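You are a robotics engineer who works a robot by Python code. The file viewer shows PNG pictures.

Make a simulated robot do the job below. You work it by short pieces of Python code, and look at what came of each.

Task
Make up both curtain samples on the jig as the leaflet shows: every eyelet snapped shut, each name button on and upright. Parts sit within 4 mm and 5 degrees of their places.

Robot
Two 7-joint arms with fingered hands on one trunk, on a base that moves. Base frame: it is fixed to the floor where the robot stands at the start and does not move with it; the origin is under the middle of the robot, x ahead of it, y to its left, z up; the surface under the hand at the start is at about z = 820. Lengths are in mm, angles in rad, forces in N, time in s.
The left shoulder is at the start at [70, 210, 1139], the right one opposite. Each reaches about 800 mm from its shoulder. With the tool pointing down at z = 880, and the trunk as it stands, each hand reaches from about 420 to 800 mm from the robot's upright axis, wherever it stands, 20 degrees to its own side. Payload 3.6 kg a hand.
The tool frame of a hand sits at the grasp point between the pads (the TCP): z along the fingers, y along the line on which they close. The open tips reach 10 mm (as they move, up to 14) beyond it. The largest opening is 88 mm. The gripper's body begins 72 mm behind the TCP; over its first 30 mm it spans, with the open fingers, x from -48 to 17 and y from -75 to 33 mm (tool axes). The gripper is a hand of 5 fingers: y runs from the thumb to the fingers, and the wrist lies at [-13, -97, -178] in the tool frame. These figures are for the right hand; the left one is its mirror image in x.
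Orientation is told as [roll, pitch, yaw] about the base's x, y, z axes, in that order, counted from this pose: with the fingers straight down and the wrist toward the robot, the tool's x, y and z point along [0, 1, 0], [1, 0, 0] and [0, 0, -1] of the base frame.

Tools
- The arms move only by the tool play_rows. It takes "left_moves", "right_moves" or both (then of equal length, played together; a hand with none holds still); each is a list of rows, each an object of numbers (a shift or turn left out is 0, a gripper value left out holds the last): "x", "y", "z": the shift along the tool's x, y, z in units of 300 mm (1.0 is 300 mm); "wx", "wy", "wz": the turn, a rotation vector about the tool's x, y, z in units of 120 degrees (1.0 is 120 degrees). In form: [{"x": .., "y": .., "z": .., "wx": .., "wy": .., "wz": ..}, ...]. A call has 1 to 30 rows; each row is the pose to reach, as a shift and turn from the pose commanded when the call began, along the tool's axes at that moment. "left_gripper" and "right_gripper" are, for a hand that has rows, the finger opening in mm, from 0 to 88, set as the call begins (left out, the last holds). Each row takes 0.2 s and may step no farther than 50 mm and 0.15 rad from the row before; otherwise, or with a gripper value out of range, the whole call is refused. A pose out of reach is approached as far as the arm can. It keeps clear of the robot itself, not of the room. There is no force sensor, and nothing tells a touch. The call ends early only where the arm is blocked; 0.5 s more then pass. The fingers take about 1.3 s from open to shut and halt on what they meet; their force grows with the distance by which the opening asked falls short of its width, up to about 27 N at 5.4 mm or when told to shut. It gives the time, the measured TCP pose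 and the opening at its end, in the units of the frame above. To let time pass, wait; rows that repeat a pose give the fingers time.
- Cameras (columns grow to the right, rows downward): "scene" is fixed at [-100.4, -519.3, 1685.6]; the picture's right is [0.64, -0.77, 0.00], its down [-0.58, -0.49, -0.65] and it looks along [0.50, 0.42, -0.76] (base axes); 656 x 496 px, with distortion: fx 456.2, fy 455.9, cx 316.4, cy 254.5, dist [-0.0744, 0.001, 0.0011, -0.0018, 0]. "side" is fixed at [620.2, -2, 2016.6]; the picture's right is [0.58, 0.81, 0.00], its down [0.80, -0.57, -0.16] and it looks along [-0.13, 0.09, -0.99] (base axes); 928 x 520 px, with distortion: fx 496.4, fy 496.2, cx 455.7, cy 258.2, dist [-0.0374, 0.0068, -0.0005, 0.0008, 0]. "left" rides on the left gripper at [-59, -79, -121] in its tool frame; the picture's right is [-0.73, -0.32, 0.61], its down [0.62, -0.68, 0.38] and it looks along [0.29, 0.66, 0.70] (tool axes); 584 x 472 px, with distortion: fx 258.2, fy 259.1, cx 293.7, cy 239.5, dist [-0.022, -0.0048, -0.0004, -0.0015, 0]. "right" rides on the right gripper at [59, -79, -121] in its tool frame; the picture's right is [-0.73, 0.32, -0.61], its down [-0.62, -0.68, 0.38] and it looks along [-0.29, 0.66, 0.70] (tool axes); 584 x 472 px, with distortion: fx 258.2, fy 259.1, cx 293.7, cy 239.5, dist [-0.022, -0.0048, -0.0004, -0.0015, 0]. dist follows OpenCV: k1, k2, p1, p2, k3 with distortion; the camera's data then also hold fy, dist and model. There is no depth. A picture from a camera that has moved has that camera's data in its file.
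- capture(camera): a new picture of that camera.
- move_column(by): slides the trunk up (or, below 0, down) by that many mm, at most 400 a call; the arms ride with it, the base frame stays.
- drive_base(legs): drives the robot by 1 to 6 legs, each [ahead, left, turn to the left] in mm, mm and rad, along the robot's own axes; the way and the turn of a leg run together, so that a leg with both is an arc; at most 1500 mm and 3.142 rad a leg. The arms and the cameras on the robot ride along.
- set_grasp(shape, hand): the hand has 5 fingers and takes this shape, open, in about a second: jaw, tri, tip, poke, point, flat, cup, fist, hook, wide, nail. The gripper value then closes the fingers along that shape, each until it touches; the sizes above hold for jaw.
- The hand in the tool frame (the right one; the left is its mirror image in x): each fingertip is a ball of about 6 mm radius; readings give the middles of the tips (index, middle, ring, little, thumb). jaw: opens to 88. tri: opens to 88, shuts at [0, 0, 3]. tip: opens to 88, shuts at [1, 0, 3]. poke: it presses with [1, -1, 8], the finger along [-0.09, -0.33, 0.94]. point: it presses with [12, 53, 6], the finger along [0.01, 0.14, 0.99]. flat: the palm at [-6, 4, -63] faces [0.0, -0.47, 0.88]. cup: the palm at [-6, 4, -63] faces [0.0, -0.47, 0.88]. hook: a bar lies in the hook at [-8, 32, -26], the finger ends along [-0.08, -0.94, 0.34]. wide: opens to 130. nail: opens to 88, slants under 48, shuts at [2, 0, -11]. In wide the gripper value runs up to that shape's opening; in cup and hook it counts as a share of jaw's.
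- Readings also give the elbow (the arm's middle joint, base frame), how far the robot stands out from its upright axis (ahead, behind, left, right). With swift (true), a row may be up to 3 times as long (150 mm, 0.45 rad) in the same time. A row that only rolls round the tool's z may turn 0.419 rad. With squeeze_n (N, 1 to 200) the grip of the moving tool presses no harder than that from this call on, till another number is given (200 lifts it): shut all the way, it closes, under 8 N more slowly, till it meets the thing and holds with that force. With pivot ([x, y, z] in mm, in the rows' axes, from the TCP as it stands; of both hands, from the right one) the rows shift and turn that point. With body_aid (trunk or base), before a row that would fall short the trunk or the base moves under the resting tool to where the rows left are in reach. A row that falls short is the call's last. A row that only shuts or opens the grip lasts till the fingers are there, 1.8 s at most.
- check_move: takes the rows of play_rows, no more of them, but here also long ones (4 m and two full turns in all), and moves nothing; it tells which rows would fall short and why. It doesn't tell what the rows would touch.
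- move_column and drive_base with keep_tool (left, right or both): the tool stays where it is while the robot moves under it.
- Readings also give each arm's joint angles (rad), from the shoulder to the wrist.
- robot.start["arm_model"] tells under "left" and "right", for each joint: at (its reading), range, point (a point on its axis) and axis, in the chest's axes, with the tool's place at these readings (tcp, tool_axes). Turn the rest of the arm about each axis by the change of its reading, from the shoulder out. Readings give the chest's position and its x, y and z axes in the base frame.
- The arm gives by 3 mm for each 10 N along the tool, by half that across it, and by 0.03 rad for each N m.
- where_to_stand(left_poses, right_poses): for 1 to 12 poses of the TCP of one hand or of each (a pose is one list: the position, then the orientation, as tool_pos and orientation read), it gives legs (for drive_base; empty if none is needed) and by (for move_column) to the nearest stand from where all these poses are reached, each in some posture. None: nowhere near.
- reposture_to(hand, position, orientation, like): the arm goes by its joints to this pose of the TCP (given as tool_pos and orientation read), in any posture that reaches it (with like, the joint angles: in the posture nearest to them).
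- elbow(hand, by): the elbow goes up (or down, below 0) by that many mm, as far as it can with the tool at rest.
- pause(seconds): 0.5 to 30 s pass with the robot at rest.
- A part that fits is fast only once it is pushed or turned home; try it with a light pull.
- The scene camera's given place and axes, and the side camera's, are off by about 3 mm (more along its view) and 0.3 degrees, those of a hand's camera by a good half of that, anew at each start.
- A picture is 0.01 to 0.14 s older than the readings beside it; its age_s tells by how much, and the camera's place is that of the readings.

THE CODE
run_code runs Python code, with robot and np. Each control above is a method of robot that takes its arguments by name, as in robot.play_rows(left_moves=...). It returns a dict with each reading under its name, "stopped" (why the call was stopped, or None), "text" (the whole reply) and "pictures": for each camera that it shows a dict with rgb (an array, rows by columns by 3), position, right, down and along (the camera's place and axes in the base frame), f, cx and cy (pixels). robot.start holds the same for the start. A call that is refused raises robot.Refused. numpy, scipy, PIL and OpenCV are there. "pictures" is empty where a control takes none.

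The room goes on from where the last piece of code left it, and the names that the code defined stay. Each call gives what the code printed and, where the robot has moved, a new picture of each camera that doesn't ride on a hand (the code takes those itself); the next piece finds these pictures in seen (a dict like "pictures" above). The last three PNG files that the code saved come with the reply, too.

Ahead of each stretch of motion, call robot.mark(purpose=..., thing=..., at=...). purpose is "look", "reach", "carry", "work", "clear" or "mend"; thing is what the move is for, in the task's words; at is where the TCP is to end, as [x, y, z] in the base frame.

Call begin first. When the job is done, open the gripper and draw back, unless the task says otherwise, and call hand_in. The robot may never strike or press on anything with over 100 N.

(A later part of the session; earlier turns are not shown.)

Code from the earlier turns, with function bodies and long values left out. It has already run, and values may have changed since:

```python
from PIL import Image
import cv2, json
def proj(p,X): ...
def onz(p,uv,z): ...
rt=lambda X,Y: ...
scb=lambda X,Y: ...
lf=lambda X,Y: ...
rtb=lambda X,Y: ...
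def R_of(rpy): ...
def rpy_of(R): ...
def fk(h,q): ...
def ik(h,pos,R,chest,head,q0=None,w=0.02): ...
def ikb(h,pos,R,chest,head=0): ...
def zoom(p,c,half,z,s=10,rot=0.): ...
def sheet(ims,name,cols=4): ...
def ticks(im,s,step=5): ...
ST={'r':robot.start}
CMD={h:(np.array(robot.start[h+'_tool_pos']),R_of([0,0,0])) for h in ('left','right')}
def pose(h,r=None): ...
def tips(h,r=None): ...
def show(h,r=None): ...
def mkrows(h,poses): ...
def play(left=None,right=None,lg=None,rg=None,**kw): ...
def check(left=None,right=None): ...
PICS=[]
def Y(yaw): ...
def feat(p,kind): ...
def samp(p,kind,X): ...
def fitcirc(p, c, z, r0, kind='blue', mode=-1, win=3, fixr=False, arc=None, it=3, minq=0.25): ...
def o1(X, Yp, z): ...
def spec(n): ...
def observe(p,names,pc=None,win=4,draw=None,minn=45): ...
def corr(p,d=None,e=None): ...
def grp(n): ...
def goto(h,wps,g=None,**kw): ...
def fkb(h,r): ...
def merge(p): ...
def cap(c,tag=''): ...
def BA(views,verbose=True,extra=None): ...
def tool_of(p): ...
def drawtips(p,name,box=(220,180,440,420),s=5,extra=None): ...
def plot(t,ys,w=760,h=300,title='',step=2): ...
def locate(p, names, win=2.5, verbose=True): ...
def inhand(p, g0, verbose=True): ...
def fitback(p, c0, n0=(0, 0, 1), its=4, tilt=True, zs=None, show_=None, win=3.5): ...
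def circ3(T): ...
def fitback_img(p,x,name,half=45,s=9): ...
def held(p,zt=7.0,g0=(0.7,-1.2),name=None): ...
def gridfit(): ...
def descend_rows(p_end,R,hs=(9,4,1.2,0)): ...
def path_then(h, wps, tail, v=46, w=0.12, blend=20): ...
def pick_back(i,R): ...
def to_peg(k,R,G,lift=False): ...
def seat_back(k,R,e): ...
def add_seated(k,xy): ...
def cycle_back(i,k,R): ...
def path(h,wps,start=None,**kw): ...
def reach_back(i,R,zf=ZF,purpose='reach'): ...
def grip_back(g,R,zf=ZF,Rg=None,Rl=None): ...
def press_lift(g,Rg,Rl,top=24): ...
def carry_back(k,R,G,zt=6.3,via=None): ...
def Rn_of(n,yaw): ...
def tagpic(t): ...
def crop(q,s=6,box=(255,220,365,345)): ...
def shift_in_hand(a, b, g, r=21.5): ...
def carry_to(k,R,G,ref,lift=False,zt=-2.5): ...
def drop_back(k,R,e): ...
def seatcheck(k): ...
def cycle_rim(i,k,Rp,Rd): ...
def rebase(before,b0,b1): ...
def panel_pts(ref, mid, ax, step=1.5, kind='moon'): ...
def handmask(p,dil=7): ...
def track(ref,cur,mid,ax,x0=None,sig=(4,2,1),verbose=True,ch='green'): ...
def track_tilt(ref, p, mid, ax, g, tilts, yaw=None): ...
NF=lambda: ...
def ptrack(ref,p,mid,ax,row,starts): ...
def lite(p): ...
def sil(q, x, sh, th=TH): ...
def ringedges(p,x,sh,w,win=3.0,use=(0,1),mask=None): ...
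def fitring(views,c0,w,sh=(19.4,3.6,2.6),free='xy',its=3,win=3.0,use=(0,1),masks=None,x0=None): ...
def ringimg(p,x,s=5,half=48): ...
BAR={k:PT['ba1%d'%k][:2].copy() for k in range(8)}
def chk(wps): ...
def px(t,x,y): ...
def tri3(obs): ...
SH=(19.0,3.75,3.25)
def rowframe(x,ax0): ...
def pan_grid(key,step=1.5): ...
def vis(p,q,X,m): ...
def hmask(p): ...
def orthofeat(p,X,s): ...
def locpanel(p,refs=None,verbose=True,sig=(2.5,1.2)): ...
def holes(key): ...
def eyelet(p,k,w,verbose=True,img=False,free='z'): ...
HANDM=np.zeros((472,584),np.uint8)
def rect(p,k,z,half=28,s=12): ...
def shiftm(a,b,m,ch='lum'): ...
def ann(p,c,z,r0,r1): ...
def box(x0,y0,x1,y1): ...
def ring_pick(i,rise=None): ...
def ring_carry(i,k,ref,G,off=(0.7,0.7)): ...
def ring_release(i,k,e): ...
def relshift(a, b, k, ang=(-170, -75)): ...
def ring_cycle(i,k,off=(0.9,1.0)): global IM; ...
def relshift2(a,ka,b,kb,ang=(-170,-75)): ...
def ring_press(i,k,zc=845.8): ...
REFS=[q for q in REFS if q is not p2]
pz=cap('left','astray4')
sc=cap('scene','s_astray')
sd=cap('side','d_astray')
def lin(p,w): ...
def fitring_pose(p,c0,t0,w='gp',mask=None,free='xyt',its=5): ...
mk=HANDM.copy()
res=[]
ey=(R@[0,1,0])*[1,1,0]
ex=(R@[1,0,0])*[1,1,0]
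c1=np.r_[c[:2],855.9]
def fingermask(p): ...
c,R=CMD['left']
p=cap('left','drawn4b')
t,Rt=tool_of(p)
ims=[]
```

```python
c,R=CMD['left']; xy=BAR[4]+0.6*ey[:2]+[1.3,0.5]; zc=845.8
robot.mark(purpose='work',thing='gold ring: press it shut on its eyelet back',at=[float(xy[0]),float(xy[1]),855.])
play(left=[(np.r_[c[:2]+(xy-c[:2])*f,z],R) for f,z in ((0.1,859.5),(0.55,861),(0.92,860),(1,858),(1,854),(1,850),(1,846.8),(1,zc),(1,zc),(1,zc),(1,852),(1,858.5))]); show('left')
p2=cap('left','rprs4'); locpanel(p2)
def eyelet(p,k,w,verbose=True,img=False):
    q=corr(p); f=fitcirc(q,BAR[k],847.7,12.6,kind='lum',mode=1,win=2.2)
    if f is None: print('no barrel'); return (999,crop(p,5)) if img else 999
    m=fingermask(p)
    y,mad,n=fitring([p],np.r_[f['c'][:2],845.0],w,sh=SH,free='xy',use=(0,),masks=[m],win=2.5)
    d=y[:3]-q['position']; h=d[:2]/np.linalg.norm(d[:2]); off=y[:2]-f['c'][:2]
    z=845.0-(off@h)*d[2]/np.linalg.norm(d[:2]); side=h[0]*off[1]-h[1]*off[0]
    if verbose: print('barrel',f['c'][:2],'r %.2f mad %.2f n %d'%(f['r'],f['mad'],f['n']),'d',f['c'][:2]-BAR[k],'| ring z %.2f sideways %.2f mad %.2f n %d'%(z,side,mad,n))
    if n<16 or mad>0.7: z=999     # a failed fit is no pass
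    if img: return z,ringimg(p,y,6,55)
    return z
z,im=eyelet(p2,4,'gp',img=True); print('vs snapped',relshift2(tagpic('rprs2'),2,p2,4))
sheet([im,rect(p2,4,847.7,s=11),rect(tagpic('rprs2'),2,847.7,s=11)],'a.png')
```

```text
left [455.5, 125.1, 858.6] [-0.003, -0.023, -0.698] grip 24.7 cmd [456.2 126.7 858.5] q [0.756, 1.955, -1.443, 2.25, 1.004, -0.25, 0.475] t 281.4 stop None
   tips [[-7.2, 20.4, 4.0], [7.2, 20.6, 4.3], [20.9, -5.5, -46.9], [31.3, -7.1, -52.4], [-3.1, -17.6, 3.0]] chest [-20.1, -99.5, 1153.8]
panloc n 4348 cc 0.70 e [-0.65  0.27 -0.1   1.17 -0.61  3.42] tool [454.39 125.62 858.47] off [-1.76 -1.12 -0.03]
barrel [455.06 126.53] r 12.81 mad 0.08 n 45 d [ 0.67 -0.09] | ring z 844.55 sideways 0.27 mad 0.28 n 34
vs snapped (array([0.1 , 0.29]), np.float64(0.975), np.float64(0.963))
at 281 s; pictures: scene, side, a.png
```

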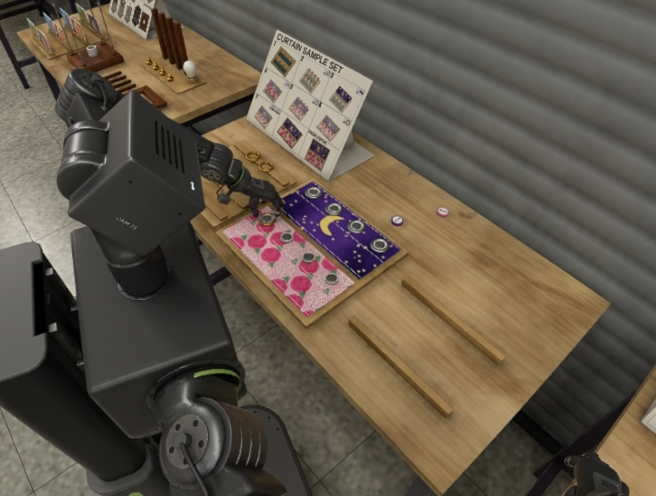

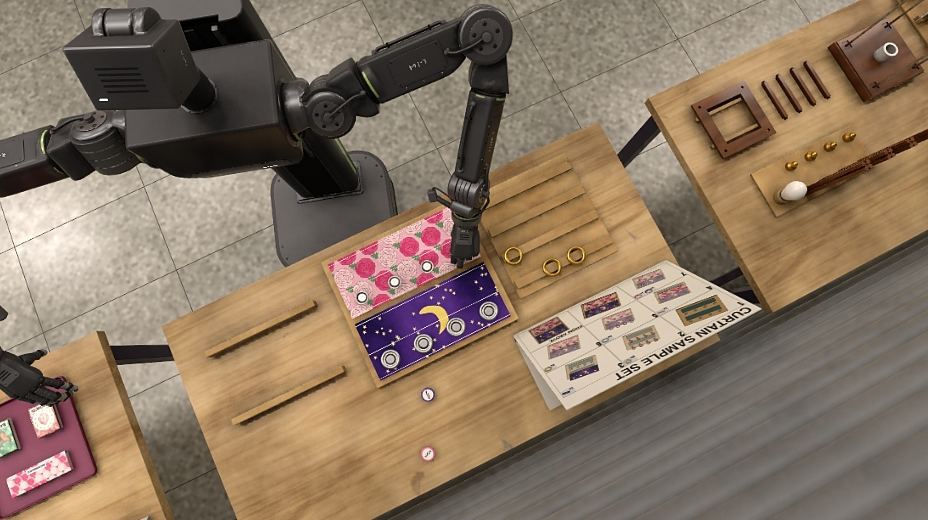

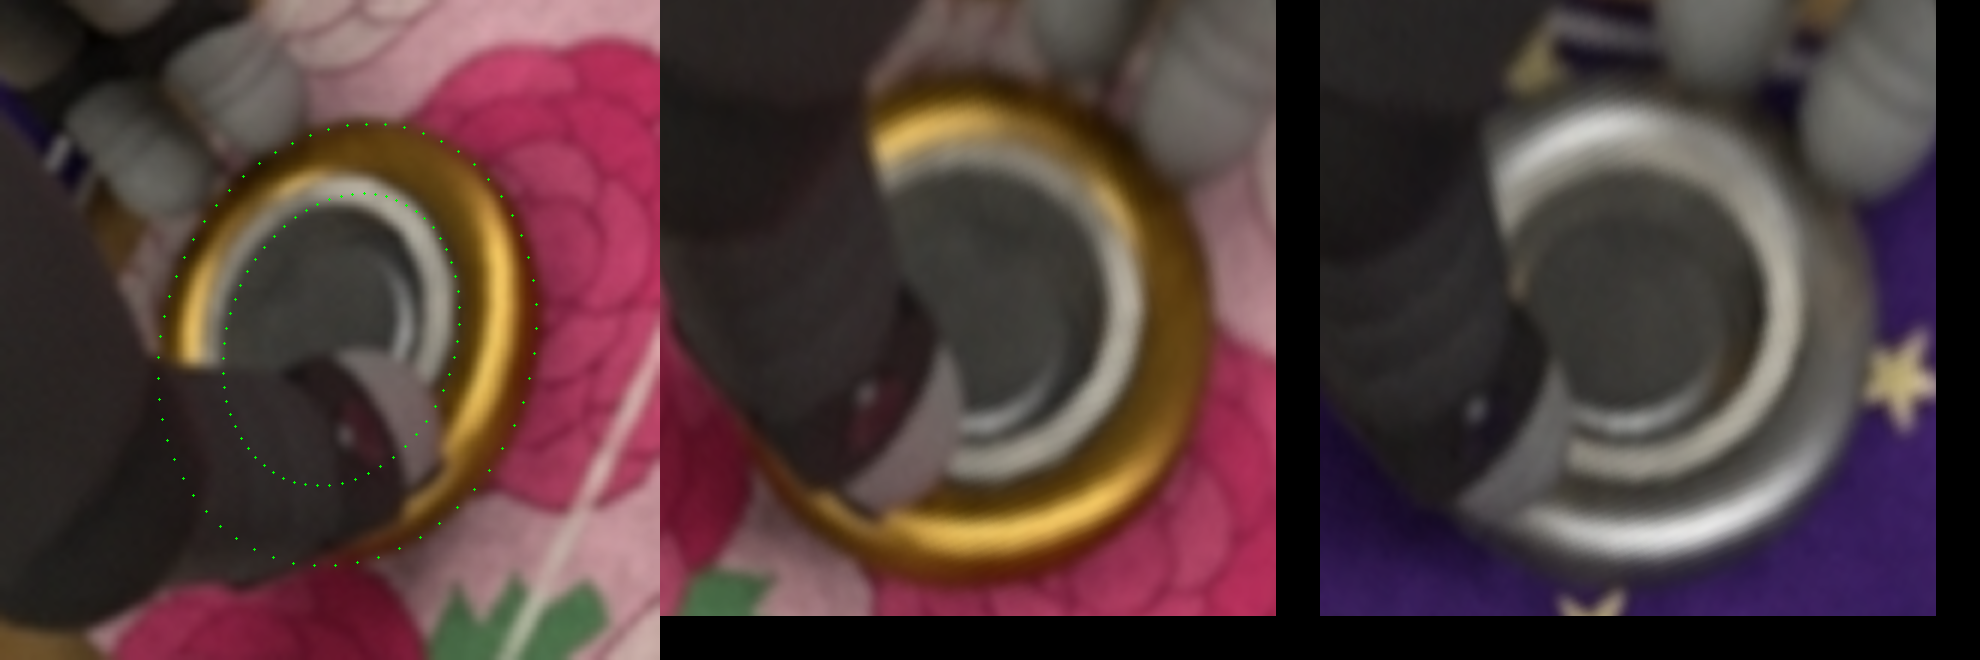

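```python
REFS.insert(0,p2); acc={k:[] for k in (4,5,6,7)}
for t in ('rhov4','rrel4','astray4','drawn4','drawn4b','rprs4'):
    q=corr(tagpic(t))
    for k in range(5,8):
        u=proj(q,np.r_[BAR[k],847.7])
        if 20<u[0]<564 and 15<u[1]<452:
            f=fitcirc(q,BAR[k],847.7,12.6,kind='lum',mode=1,win=2.5)
            if f: print(t,k,f['c'][:2]-BAR[k],round(f['r'],2),round(f['mad'],2),f['n']); acc[k].append(f['c'][:2])
for k in (5,6):
    if acc[k]: BAR[k]=np.median(acc[k],0)
print(BAR)
AIM=-0.5*ey[:2]; G0=np.array([0.3,0.3,-2.5])
def hover_err(k,p,d):
    t,Rt=tool_of(p); f=fitcirc(corr(p),BAR[k],847.7,12.6,kind='lum',mode=1,win=2.5,fixr=True,arc=(-95,95))
    if f is not None and f['mad']<0.2 and f['n']>40 and np.abs(f['c'][:2]-BAR[k]).max()<2.5: BAR[k]=f['c'][:2].copy()
    else: print('barrel fit weak')
    e=(t+Rt@G0)[:2]-BAR[k]-AIM; print('err to aim',e,'tool axes',e@ex[:2],e@ey[:2]); return e
IM=[]
try:
    ref,G=ring_pick(6); d,cc,e=ring_carry(6,5,ref,np.array([0.3,0.9,-2.5]),AIM+[1.2,0.9]); print('shift in hand',shift_in_hand(ref,PICS[-1],G0)); e=hover_err(5,PICS[-1],d)
finally: sheet(IM,'a.png',3)
```

```text
rhov4 5 [-1.62  0.  ] 12.56 0.1 72
rhov4 6 [-0.8   0.65] 12.45 0.1 65
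rrel4 5 [-1.52 -0.05] 12.59 0.09 72
rrel4 6 [-0.84  0.49] 12.49 0.1 65
astray4 5 [-1.94  0.14] 12.62 0.1 72
astray4 6 [-1.21  0.63] 12.51 0.1 66
drawn4 5 [-1.65  0.09] 12.56 0.1 72
drawn4 6 [-0.94  0.53] 12.42 0.11 64
drawn4b 5 [-1.61  0.11] 12.53 0.1 72
drawn4b 6 [-0.94  0.53] 12.47 0.11 64
rprs4 5 [-1.8   0.13] 12.63 0.1 72
rprs4 6 [-1.06  0.7 ] 12.51 0.1 65
{0: array([613.61, 101.07]), 1: array([599.  ,  16.86]), 2: array([584.54, -66.72]), 3: array([ 570.3, -151.7]), 4: array([454.4 , 126.63]), 5: array([440.98,  43.23]), 6: array([427.12, -40.21]), 7: array([ 413.24, -124.79])}
left [626.8, 349.7, 836.0] [0.002, -0.019, -0.4] grip 55.6 cmd [628.1 350.9 837.3] q [1.03, 1.597, -1.628, 1.044, 2.571, -0.59, -1.047] t 284.5 stop None
   tips [[-8.0, 32.1, 3.7], [6.8, 33.3, 3.3], [20.7, -5.6, -46.9], [31.3, -7.1, -52.4], [0.0, -34.6, 3.4]] chest [-19.0, -99.2, 1156.5]
ring [625.79 351.22] 0.43 68 moved [-1.71  0.62] tool [ 0.33 -1.37 -2.75]
grip 41.7 (array([-1.19, -1.27]), np.float64(27.764470602638372))
gripped [ 0.28 -2.07 -2.53] 0.37 70
left [440.1, 43.8, 850.7] [-0.002, -0.022, -0.701] grip 40.0 cmd [441.4  44.4 850.3] q [0.876, 1.756, -1.497, 2.389, 0.574, -0.548, 0.934] t 289.5 stop None
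   tips [[-7.9, 25.0, 3.3], [7.2, 25.2, 3.9], [20.4, -6.3, -47.9], [30.3, -6.8, -53.0], [0.3, -29.4, 2.2]] chest [-18.1, -99.7, 1155.8]
panloc n 4819 cc 0.90 e [-0.49  0.24  0.08 -0.99 -0.44  3.37] tool [439.45  43.67 850.89] off [-1.92 -0.74  0.6 ]
shift [-0.75  0.84] 0.92 err [-1.14  0.52] barrel seen at (array([-0.02, -0.33]), np.float64(0.09), 55)
shift in hand (array([-0.75,  0.84]), np.float64(0.9164703620283158))
err to aim [-0.74  0.53] tool axes -0.0758482090772194 -0.9095459222292558
at 289 s; pictures: scene, side, a.png
```

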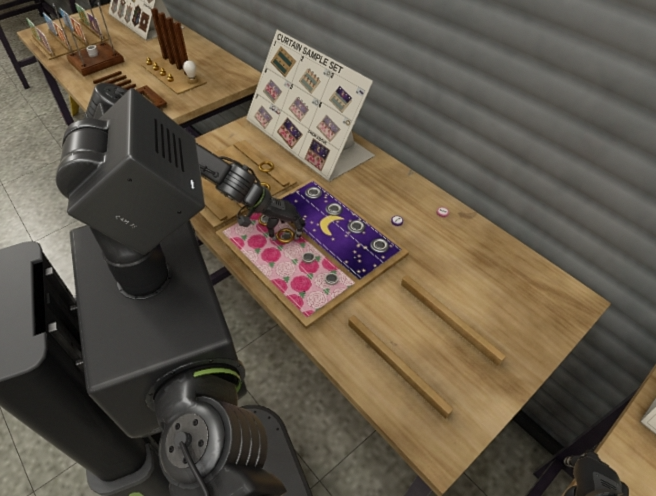

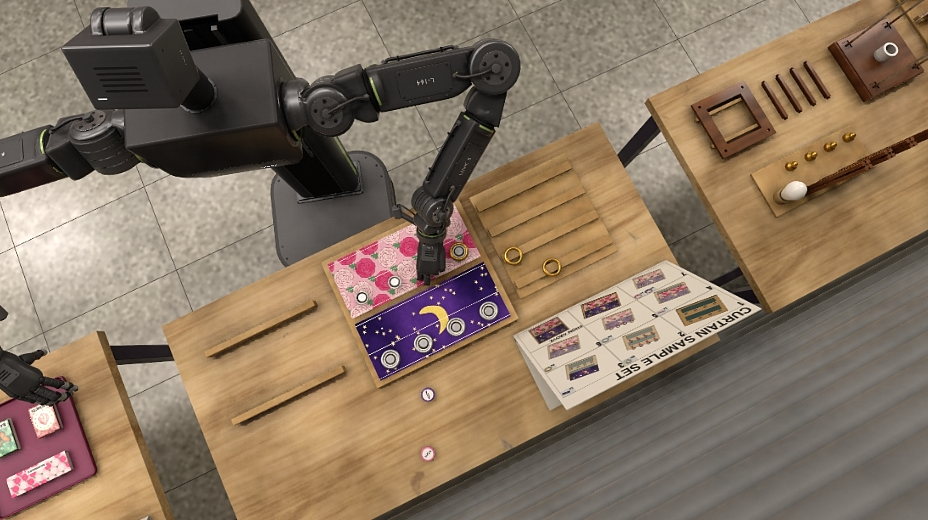

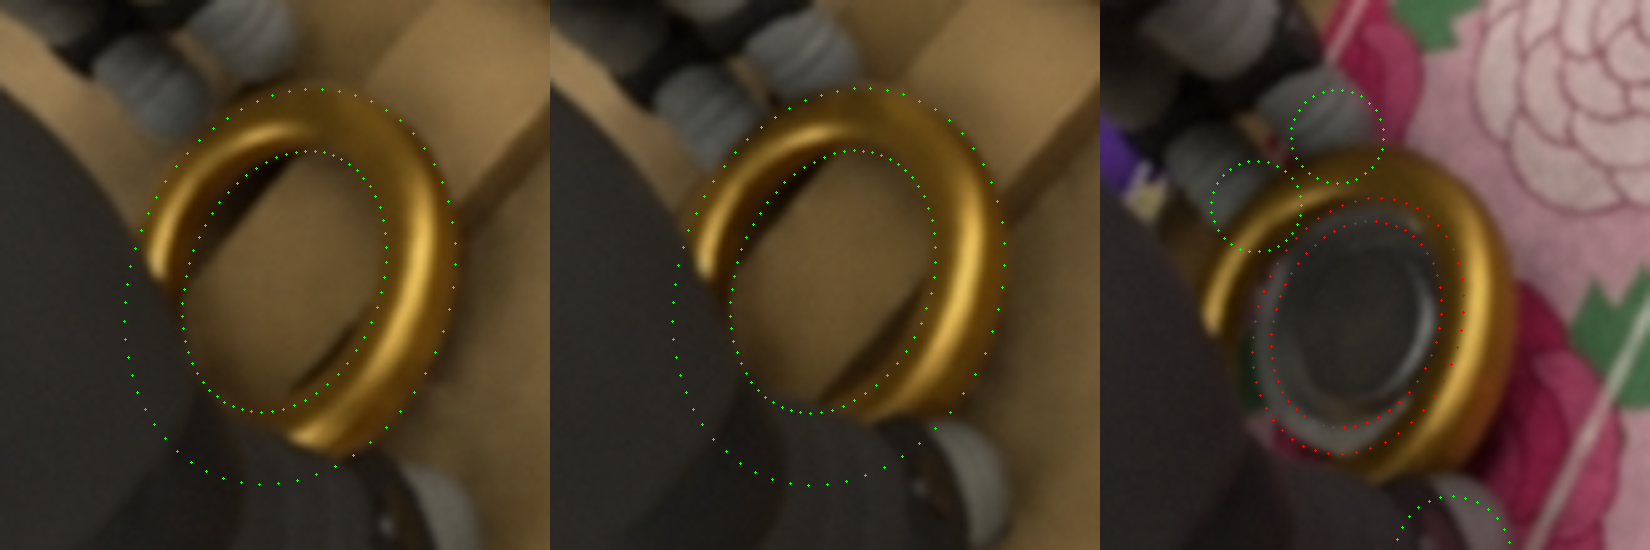

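```python
def ring_in_hand(p,gold):
    t,Rt=tool_of(p); c=circ3(p['tips'])[0]
    y,m,n=fitring([p],t+Rt@np.r_[c,-2.5],'gp' if gold else 'sp',sh=SH,masks=[fingermask(p)],use=(0,),win=3); return Rt.T@(y[:3]-t),m,n,y
def hl_shift(a,b):
    # highlight shift of the held ring, turned into tool mm
    t,Rt=tool_of(a); q=lite(a); c=t+Rt@np.r_[circ3(a['tips'])[0],-2.5]
    m=ann(a,c,c[2]+2.8,16.5,22.5)&~fingermask(a); d,cc=shiftm(a,b,m,'green')
    J=np.stack([(proj(q,c+Rt@v)-proj(q,c)) for v in(np.array([1.,0,0]),np.array([0,1.,0]))],1); return np.linalg.solve(J,d),cc
ims=[]
for tg_,k in (('rlow3',3),('rhov2',2),('rhov1',1),('rhov0',0),('rhov4',4),('rhov5',5)):
    q=tagpic(tg_)
    if 'e' not in q: locpanel(q,verbose=False)
    t,Rt=tool_of(q); f=fitcirc(corr(q),BAR[k],847.7,12.6,kind='lum',mode=1,win=2.5,fixr=True,arc=(-95,95)); gb=Rt.T@(np.r_[f['c'][:2],t[2]+2.5]-t)
    g,m,n,y=ring_in_hand(q,k>3); h,cc=hl_shift(tagpic('rhov2'),q)
    print(tg_,'z %.1f'%t[2],'barrel',gb[:2],'tips',circ3(q['tips'])[0],'fit',g[:2],round(m,2),n,'hl',h,cc,'| ring-barrel (hl)',h+[0.2,0.4]-gb[:2]); ims.append(ringimg(q,y,5,50))
sheet(ims,'a.png',3)
```

```text
rlow3 z 851.1 barrel [1.29 0.17] tips [-0.  -1.2] fit [-1.07 -2.11] 0.1 21 hl [-1.1  -0.72] 0.828 | ring-barrel (hl) [-2.19 -0.49]
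rhov2 z 850.8 barrel [ 1.46 -0.61] tips [-1.06  0.38] fit [-0.19 -1.17] 0.18 17 hl [ 0.01 -0.  ] 0.999 | ring-barrel (hl) [-1.25  1.01]
rhov1 z 850.6 barrel [0.57 1.33] tips [-2.02  0.86] fit [-0.96 -0.69] 0.28 21 hl [-0.46  0.23] 0.947 | ring-barrel (hl) [-0.83 -0.7 ]
rhov0 z 850.8 barrel [0.97 1.04] tips [4.11 1.03] fit [4.11 1.03] 9 0 hl [0.38 1.22] 0.902 | ring-barrel (hl) [-0.39  0.58]
rhov4 z 850.1 barrel [-0.59 -1.46] tips [-0.07  0.67] fit [-0.8  -1.05] 0.35 23 hl [-1.12 -0.09] 0.92 | ring-barrel (hl) [-0.33  1.76]
rhov5 z 850.9 barrel [0.38 1.68] tips [ 0.   -1.63] fit [ 0.63 -3.29] 0.26 22 hl [ 0.27 -1.5 ] 0.945 | ring-barrel (hl) [ 0.09 -2.78]
at 289 s; pictures: a.png
```

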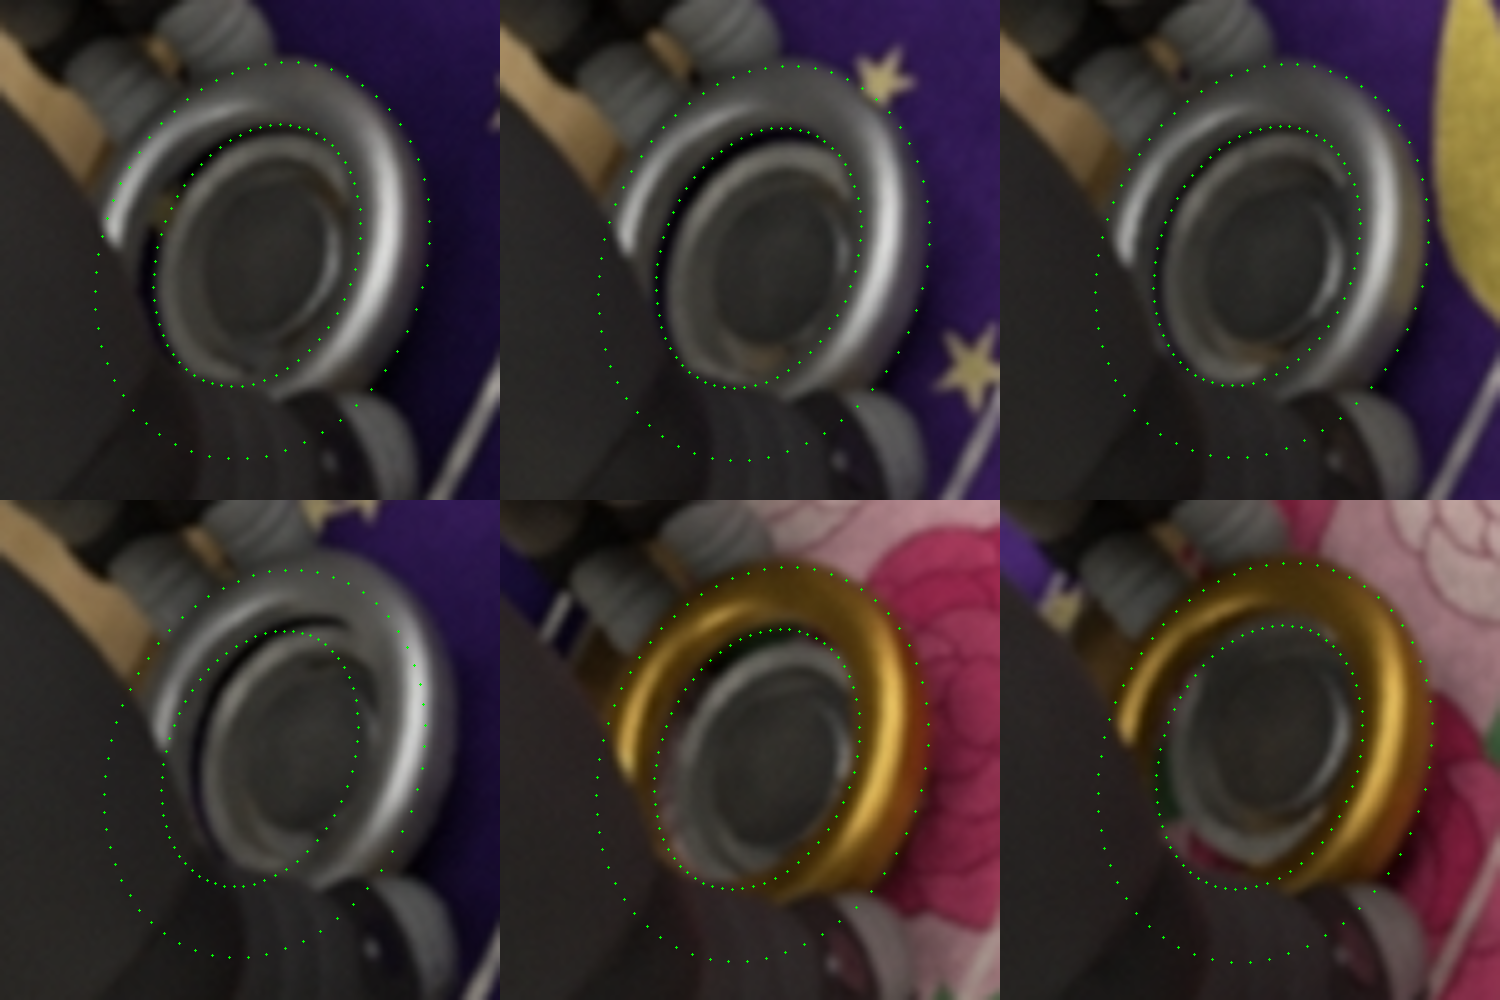

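```python
GOOD=np.array([-1.0,-0.1])
def rel_err(p,k):
    t,Rt=tool_of(p); f=fitcirc(corr(p),BAR[k],847.7,12.6,kind='lum',mode=1,win=2.5,fixr=True,arc=(-95,95))
    okb=f is not None and f['mad']<0.2 and f['n']>35 and np.abs(f['c'][:2]-BAR[k]).max()<2.5
    b=f['c'][:2] if okb else BAR[k]; gb=Rt.T@(np.r_[b,t[2]+2.5]-t); h,cc=hl_shift(tagpic('rhov2'),p); e=h+[0.2,0.4]-gb[:2]-GOOD
    print('rel err (tool x,y)',e,'cc',cc,'barrel fit',okb,b-BAR[k],'z %.1f'%t[2]); return e,cc
c,R=CMD['left']; e,cc=rel_err(PICS[-1],5)
robot.mark(purpose='carry',thing='gold ring onto an eyelet back in the rose panel',at=[float(v) for v in c-e[0]*ex-e[1]*ey])
play(left=[(c-f*(e[0]*ex+e[1]*ey)-[0,0,0.3*f],R) for f in (0.6,0.95)])
p=cap('left','rhov5b'); locpanel(p); e,cc=rel_err(p,5); Image.fromarray(crop(p)).save('a.png')
```

```text
rel err (tool x,y) [ 1.09 -2.68] cc 0.945 barrel fit True [-0.02  0.02] z 850.9
panloc n 4783 cc 0.90 e [-1.2   0.07 -1.34  0.22 -0.27  3.38] tool [440.39  40.95 850.09] off [-2.27 -1.03  0.08]
rel err (tool x,y) [-0.37 -0.56] cc 0.941 barrel fit True [ 0.02 -0.06] z 850.1
at 290 s; pictures: scene, side, a.png
```

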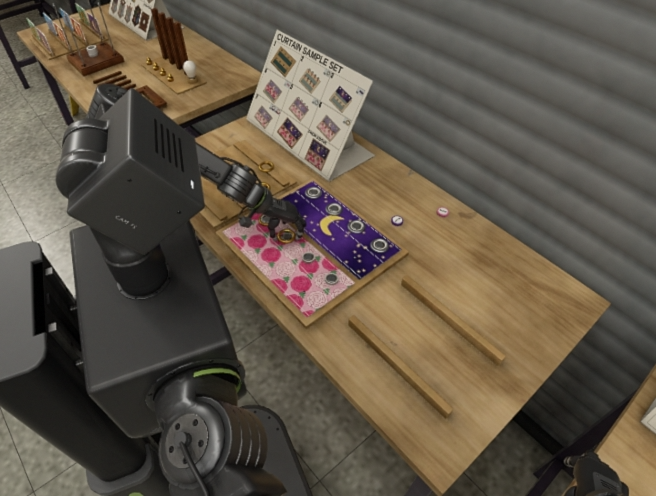

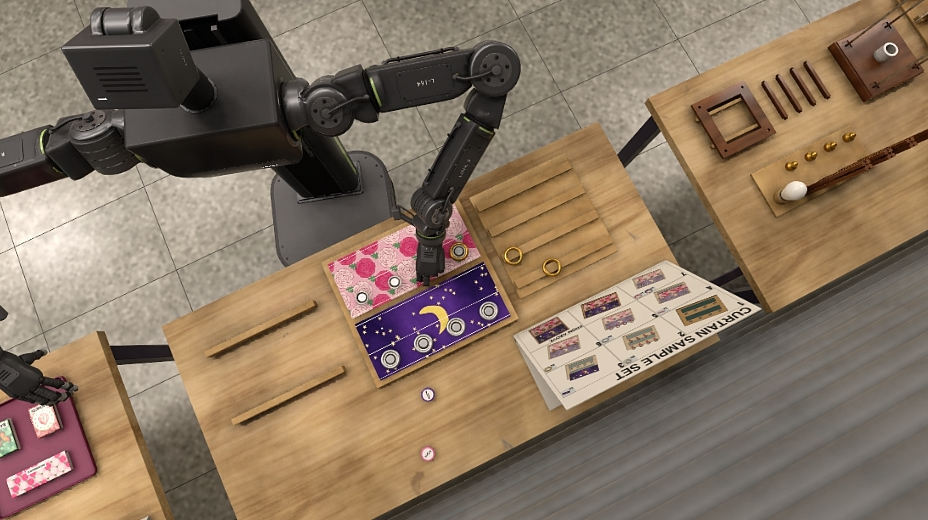

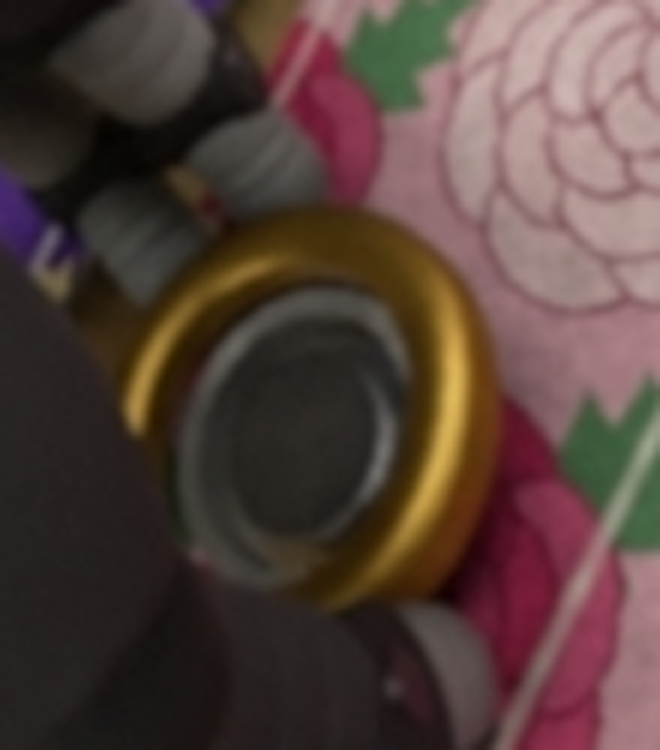

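```python
def drop_press(i,k):
    p,z=ring_release(i,k,np.zeros(2)); r0=relshift2(tagpic('rprs2'),2,p,k); print('loose vs snapped',r0)
    if not (842.5<z<846.3 and r0[2]>0.85 and np.abs(r0[0]).max()<1.6): raise SystemExit('ring not down')
    p2,z=ring_press(i,k); REFS.insert(0,p2)
    o_=relshift(p,p2,k); print('snap shift',o_[1][0]-o_[0][0],o_[0][1],o_[1][1],'vs snapped silver',relshift2(tagpic('rprs2'),2,p2,k),'vs first gold',relshift2(tagpic('rprs4'),4,p2,k))
IM=[]
try: drop_press(6,5)
finally: sheet(IM,'a.png',3)
```

```text
open 53.7
panloc n 4916 cc 0.89 e [ 0.16  0.04 -0.75  0.3  -1.23  3.93] tool [441.39  40.97 857.76] off [-1.26 -1.01 -0.74]
barrel [440.82  42.77] r 12.65 mad 0.04 n 72 d [-0.14 -0.13] | ring z 844.19 sideways 0.56 mad 0.11 n 39
loose vs snapped (array([-0.19,  0.49]), np.float64(0.977), np.float64(0.966))
left [441.1, 41.3, 858.5] [-0.002, -0.023, -0.701] grip 24.6 cmd [442.7  42.7 858.5] q [0.871, 1.763, -1.463, 2.402, 0.623, -0.562, 0.906] t 295.7 stop None
   tips [[-8.4, 19.3, 3.3], [7.0, 19.5, 2.6], [20.9, -6.1, -46.4], [30.9, -6.7, -51.8], [-1.9, -24.4, 4.2]] chest [-18.2, -99.7, 1155.6]
panloc n 5012 cc 0.89 e [-0.4  -0.35 -0.87  1.31  0.48  2.82] tool [440.5   41.63 858.  ] off [-2.17 -1.11 -0.5 ]
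barrel [440.    42.94] r 12.64 mad 0.08 n 51 d [-0.96  0.04] | ring z 844.49 sideways 0.57 mad 0.21 n 37
snap shift [0.11 0.02] 0.986 0.995 vs snapped silver (array([-0.12,  0.48]), np.float64(0.965), np.float64(0.971)) vs first gold (array([-0.24,  0.24]), np.float64(0.955), np.float64(0.981))
at 296 s; pictures: scene, side, a.png
```

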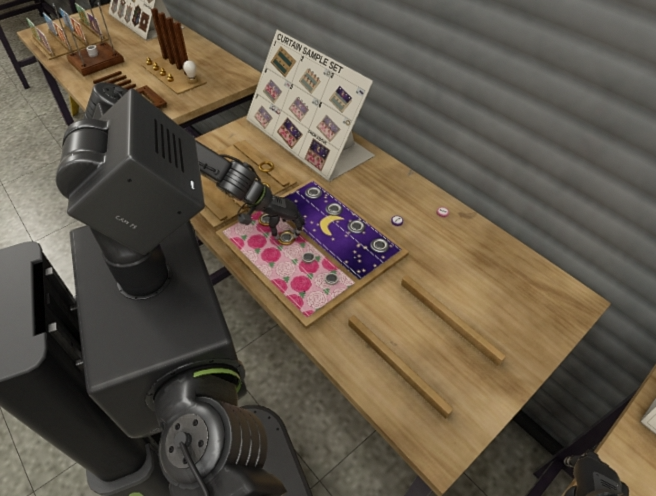

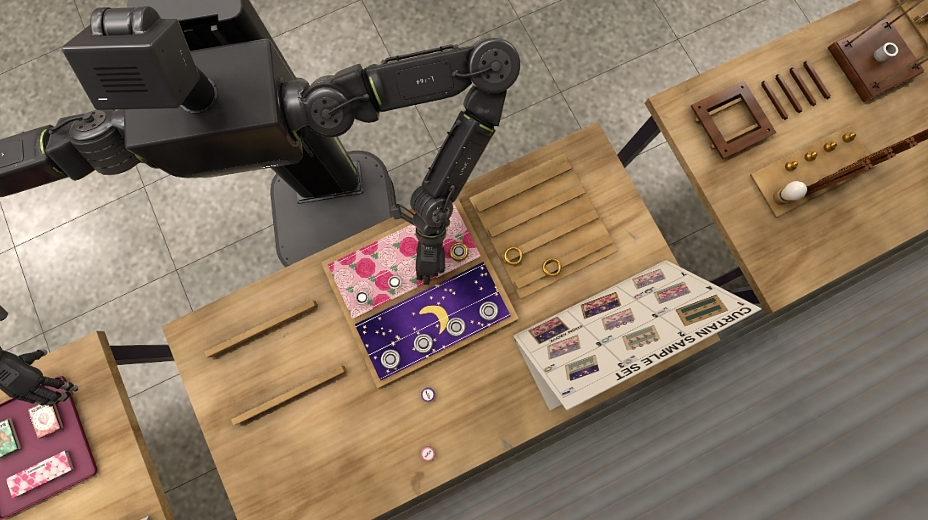

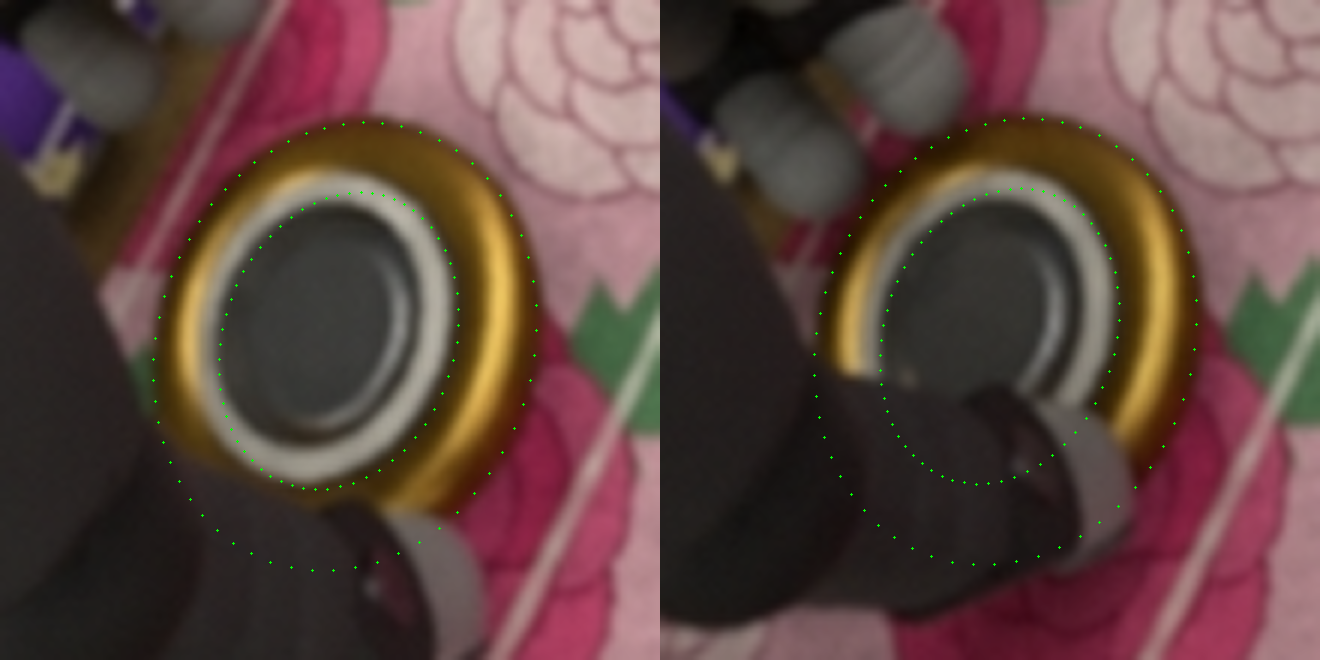

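```python
def gold_cycle(i,k):
    ref,G=ring_pick(i); cy=0.5*(circ3(ST['r']['left_fingertips'])[0][1]+G[1]+0.6)
    Gc=np.array([2*0.9-0.3,2*(cy+0.2)+0.3,-2.5])      # ring_carry averages with (0.3,-0.3)
    ring_carry(i,k,ref,Gc,(1.6,0.95)); e,cc=rel_err(PICS[-1],k)
    if cc<0.75 or np.abs(e).max()>4: raise SystemExit('check hover')
    if np.hypot(*e)>1.15:
        c,R=CMD['left']; play(left=[(c-0.9*(e[0]*ex+e[1]*ey)-[0,0,0.2],R)])
        p=cap('left','rhov%db'%k); locpanel(p); e,cc=rel_err(p,k)
        if np.hypot(*e)>1.4: raise SystemExit('check hover 2')
    drop_press(i,k)
for t in ('rrel5','rprs5'):
    q=corr(tagpic(t))
    for k in (6,7):
        f=fitcirc(q,BAR[k],847.7,12.6,kind='lum',mode=1,win=2.5)
        if f: print(t,k,f['c'][:2]-BAR[k],round(f['r'],2),round(f['mad'],2),f['n'])
IM=[]
try: gold_cycle(5,6)
finally: sheet(IM,'a.png',3)
```

```text
rrel5 6 [-0.22 -0.53] 12.6 0.1 72
rrel5 7 [-0.54  1.13] 12.49 0.09 66
rprs5 6 [-0.16 -0.44] 12.58 0.1 72
rprs5 7 [-0.55  1.32] 12.46 0.09 66
left [616.0, 285.5, 836.1] [0.0, -0.026, -0.402] grip 55.3 cmd [616.6 286.3 837.3] q [0.867, 1.672, -1.449, 1.37, 2.25, -0.412, -0.677] t 298.7 stop None
   tips [[-8.0, 33.4, 3.2], [6.2, 32.9, 3.5], [20.9, -6.1, -46.4], [30.9, -6.7, -51.8], [0.3, -33.1, 2.7]] chest [-19.4, -100.6, 1156.1]
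ring [615.97 285.86] 0.34 65 moved [-0.03 -0.14] tool [ 0.01  0.29 -2.37]
grip 41.3 (array([-1.11, -2.79]), np.float64(27.63689252863656))
gripped [-0.05 -2.94 -2.56] 0.27 70
Traceback (most recent call last):
  File "code135", line 17, in <module>
    try: gold_cycle(5,6)
         ~~~~~~~~~~^^^^^
  File "code135", line 2, in gold_cycle
    ref,G=ring_pick(i); cy=0.5*(circ3(ST['r']['left_fingertips'])[0][1]+G[1]+0.6)
          ~~~~~~~~~^^^
  File "code117", line 17, in ring_pick
    if not 39<ST['r']['left_grip_width']<44.5 or np.abs(G[:2]).max()>2.5: raise SystemExit('check grip')
                                                                          ^^^^^^^^^^^^^^^^^^^^^^^^^^^^^^
SystemExit: check grip
at 300 s; pictures: scene, side, a.png
```

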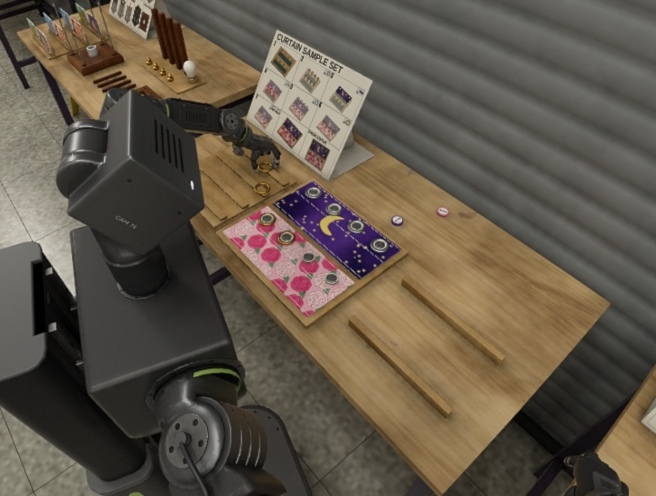

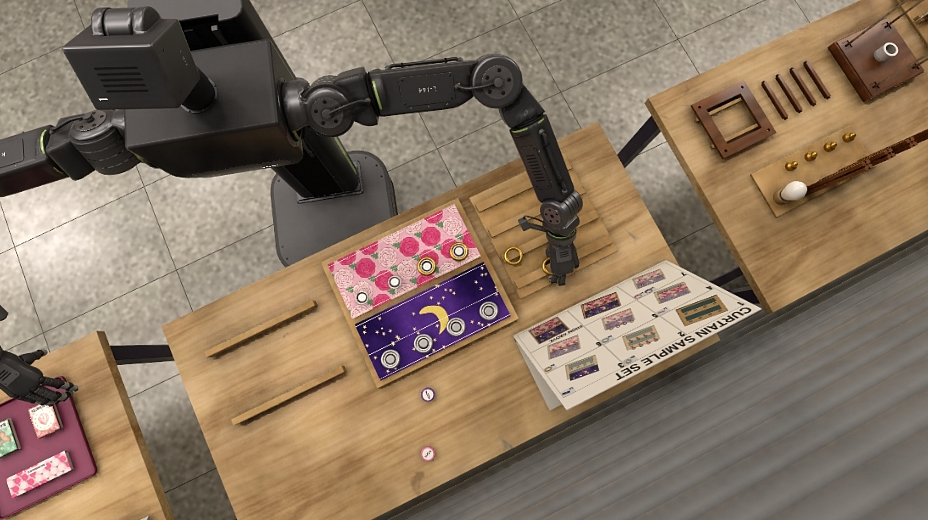

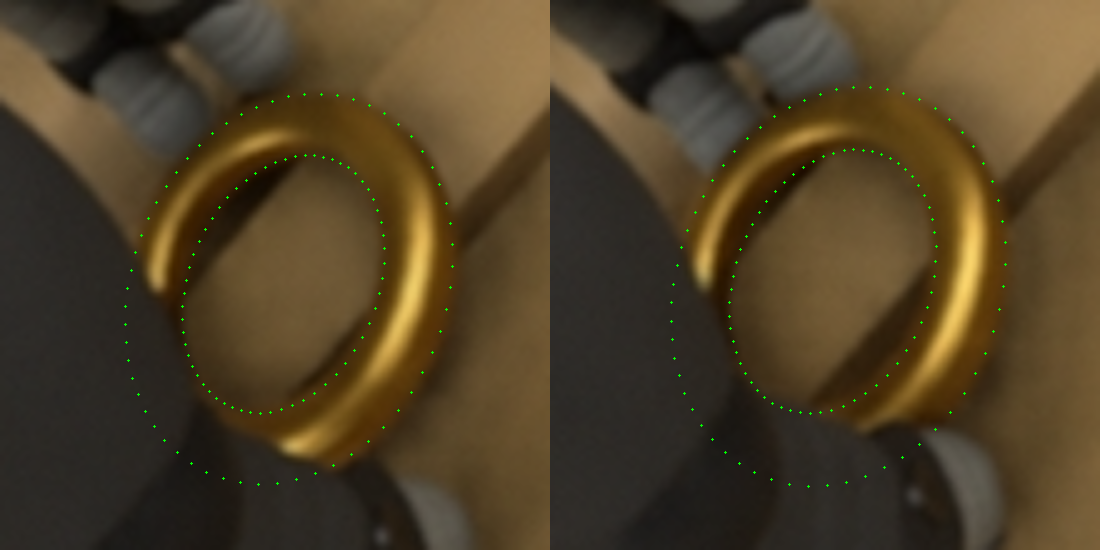

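```python
BAR[6]=BAR[6]+[-0.2,-0.45]; BAR[7]=BAR[7]+[-0.55,0.9]
def gold_rest(i,k,ref,cy):
    Gc=np.array([2*0.9-0.3,2*(cy+0.2)+0.3,-2.5])
    ring_carry(i,k,ref,Gc,(1.6,0.95)); e,cc=rel_err(PICS[-1],k)
    if cc<0.75 or np.abs(e).max()>4: raise SystemExit('check hover')
    if np.hypot(*e)>1.15:
        c,R=CMD['left']; play(left=[(c-0.9*(e[0]*ex+e[1]*ey)-[0,0,0.2],R)])
        p=cap('left','rhov%db'%k); locpanel(p); e,cc=rel_err(p,k)
        if np.hypot(*e)>1.4: raise SystemExit('check hover 2')
    drop_press(i,k)
IM=[]
try: gold_rest(5,6,tagpic('rgrip5'),-2.2)
finally: sheet(IM,'a.png',3)
```

```text
left [426.2, -44.0, 850.6] [-0.001, -0.02, -0.7] grip 40.4 cmd [429.5 -41.7 850.3] q [0.78, 1.456, -1.319, 2.447, 0.49, -0.901, 1.089] t 303.9 stop None
   tips [[-8.6, 23.6, 4.6], [7.1, 23.6, 3.8], [20.6, -6.8, -47.8], [30.3, -6.4, -52.8], [0.7, -30.2, 2.9]] chest [-20.0, -99.5, 1156.5]
panloc n 3171 cc 0.95 e [ 0.57  0.12 -0.93 -2.03  0.81  1.78] tool [427.3  -43.16 849.93] off [-2.17 -1.47 -0.42]
shift [-0.82  0.84] 0.9 err [-0.6  -0.49] barrel seen at (array([ 0.18, -0.44]), np.float64(0.1), 60)
rel err (tool x,y) [-0.29 -0.73] cc 0.953 barrel fit True [ 0.18 -0.44] z 849.9
open 53.1
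panloc n 3373 cc 0.93 e [-0.37  0.19 -0.77 -0.28 -0.07  2.35] tool [428.34 -42.18 856.86] off [-1.13 -0.49 -1.64]
barrel [426.99 -41.13] r 12.62 mad 0.08 n 72 d [ 0.07 -0.47] | ring z 844.41 sideways 0.05 mad 0.32 n 41
loose vs snapped (array([-0.12, -0.07]), np.float64(0.973), np.float64(0.982))
left [427.6, -43.4, 859.0] [-0.001, -0.022, -0.7] grip 25.8 cmd [429.  -41.1 858.5] q [0.787, 1.471, -1.3, 2.463, 0.52, -0.906, 1.077] t 309.4 stop None
   tips [[-7.1, 19.9, 4.2], [7.6, 18.6, 3.7], [20.7, -6.2, -46.5], [31.0, -7.1, -51.9], [-4.6, -22.5, 2.8]] chest [-19.8, -99.4, 1156.2]
panloc n 3551 cc 0.93 e [ 0.42  1.18 -1.16 -0.02  0.57  2.22] tool [428.04 -41.7  857.24] off [-0.94 -0.58 -1.26]
barrel [426.32 -41.16] r 12.66 mad 0.07 n 49 d [-0.6 -0.5] | ring z 844.38 sideways 0.40 mad 0.24 n 34
snap shift [0.16 0.27] 0.983 0.993 vs snapped silver (array([-0.03,  0.22]), np.float64(0.963), np.float64(0.983)) vs first gold (array([-0.17,  0.05]), np.float64(0.958), np.float64(0.985))
at 309 s; pictures: scene, side, a.png
```

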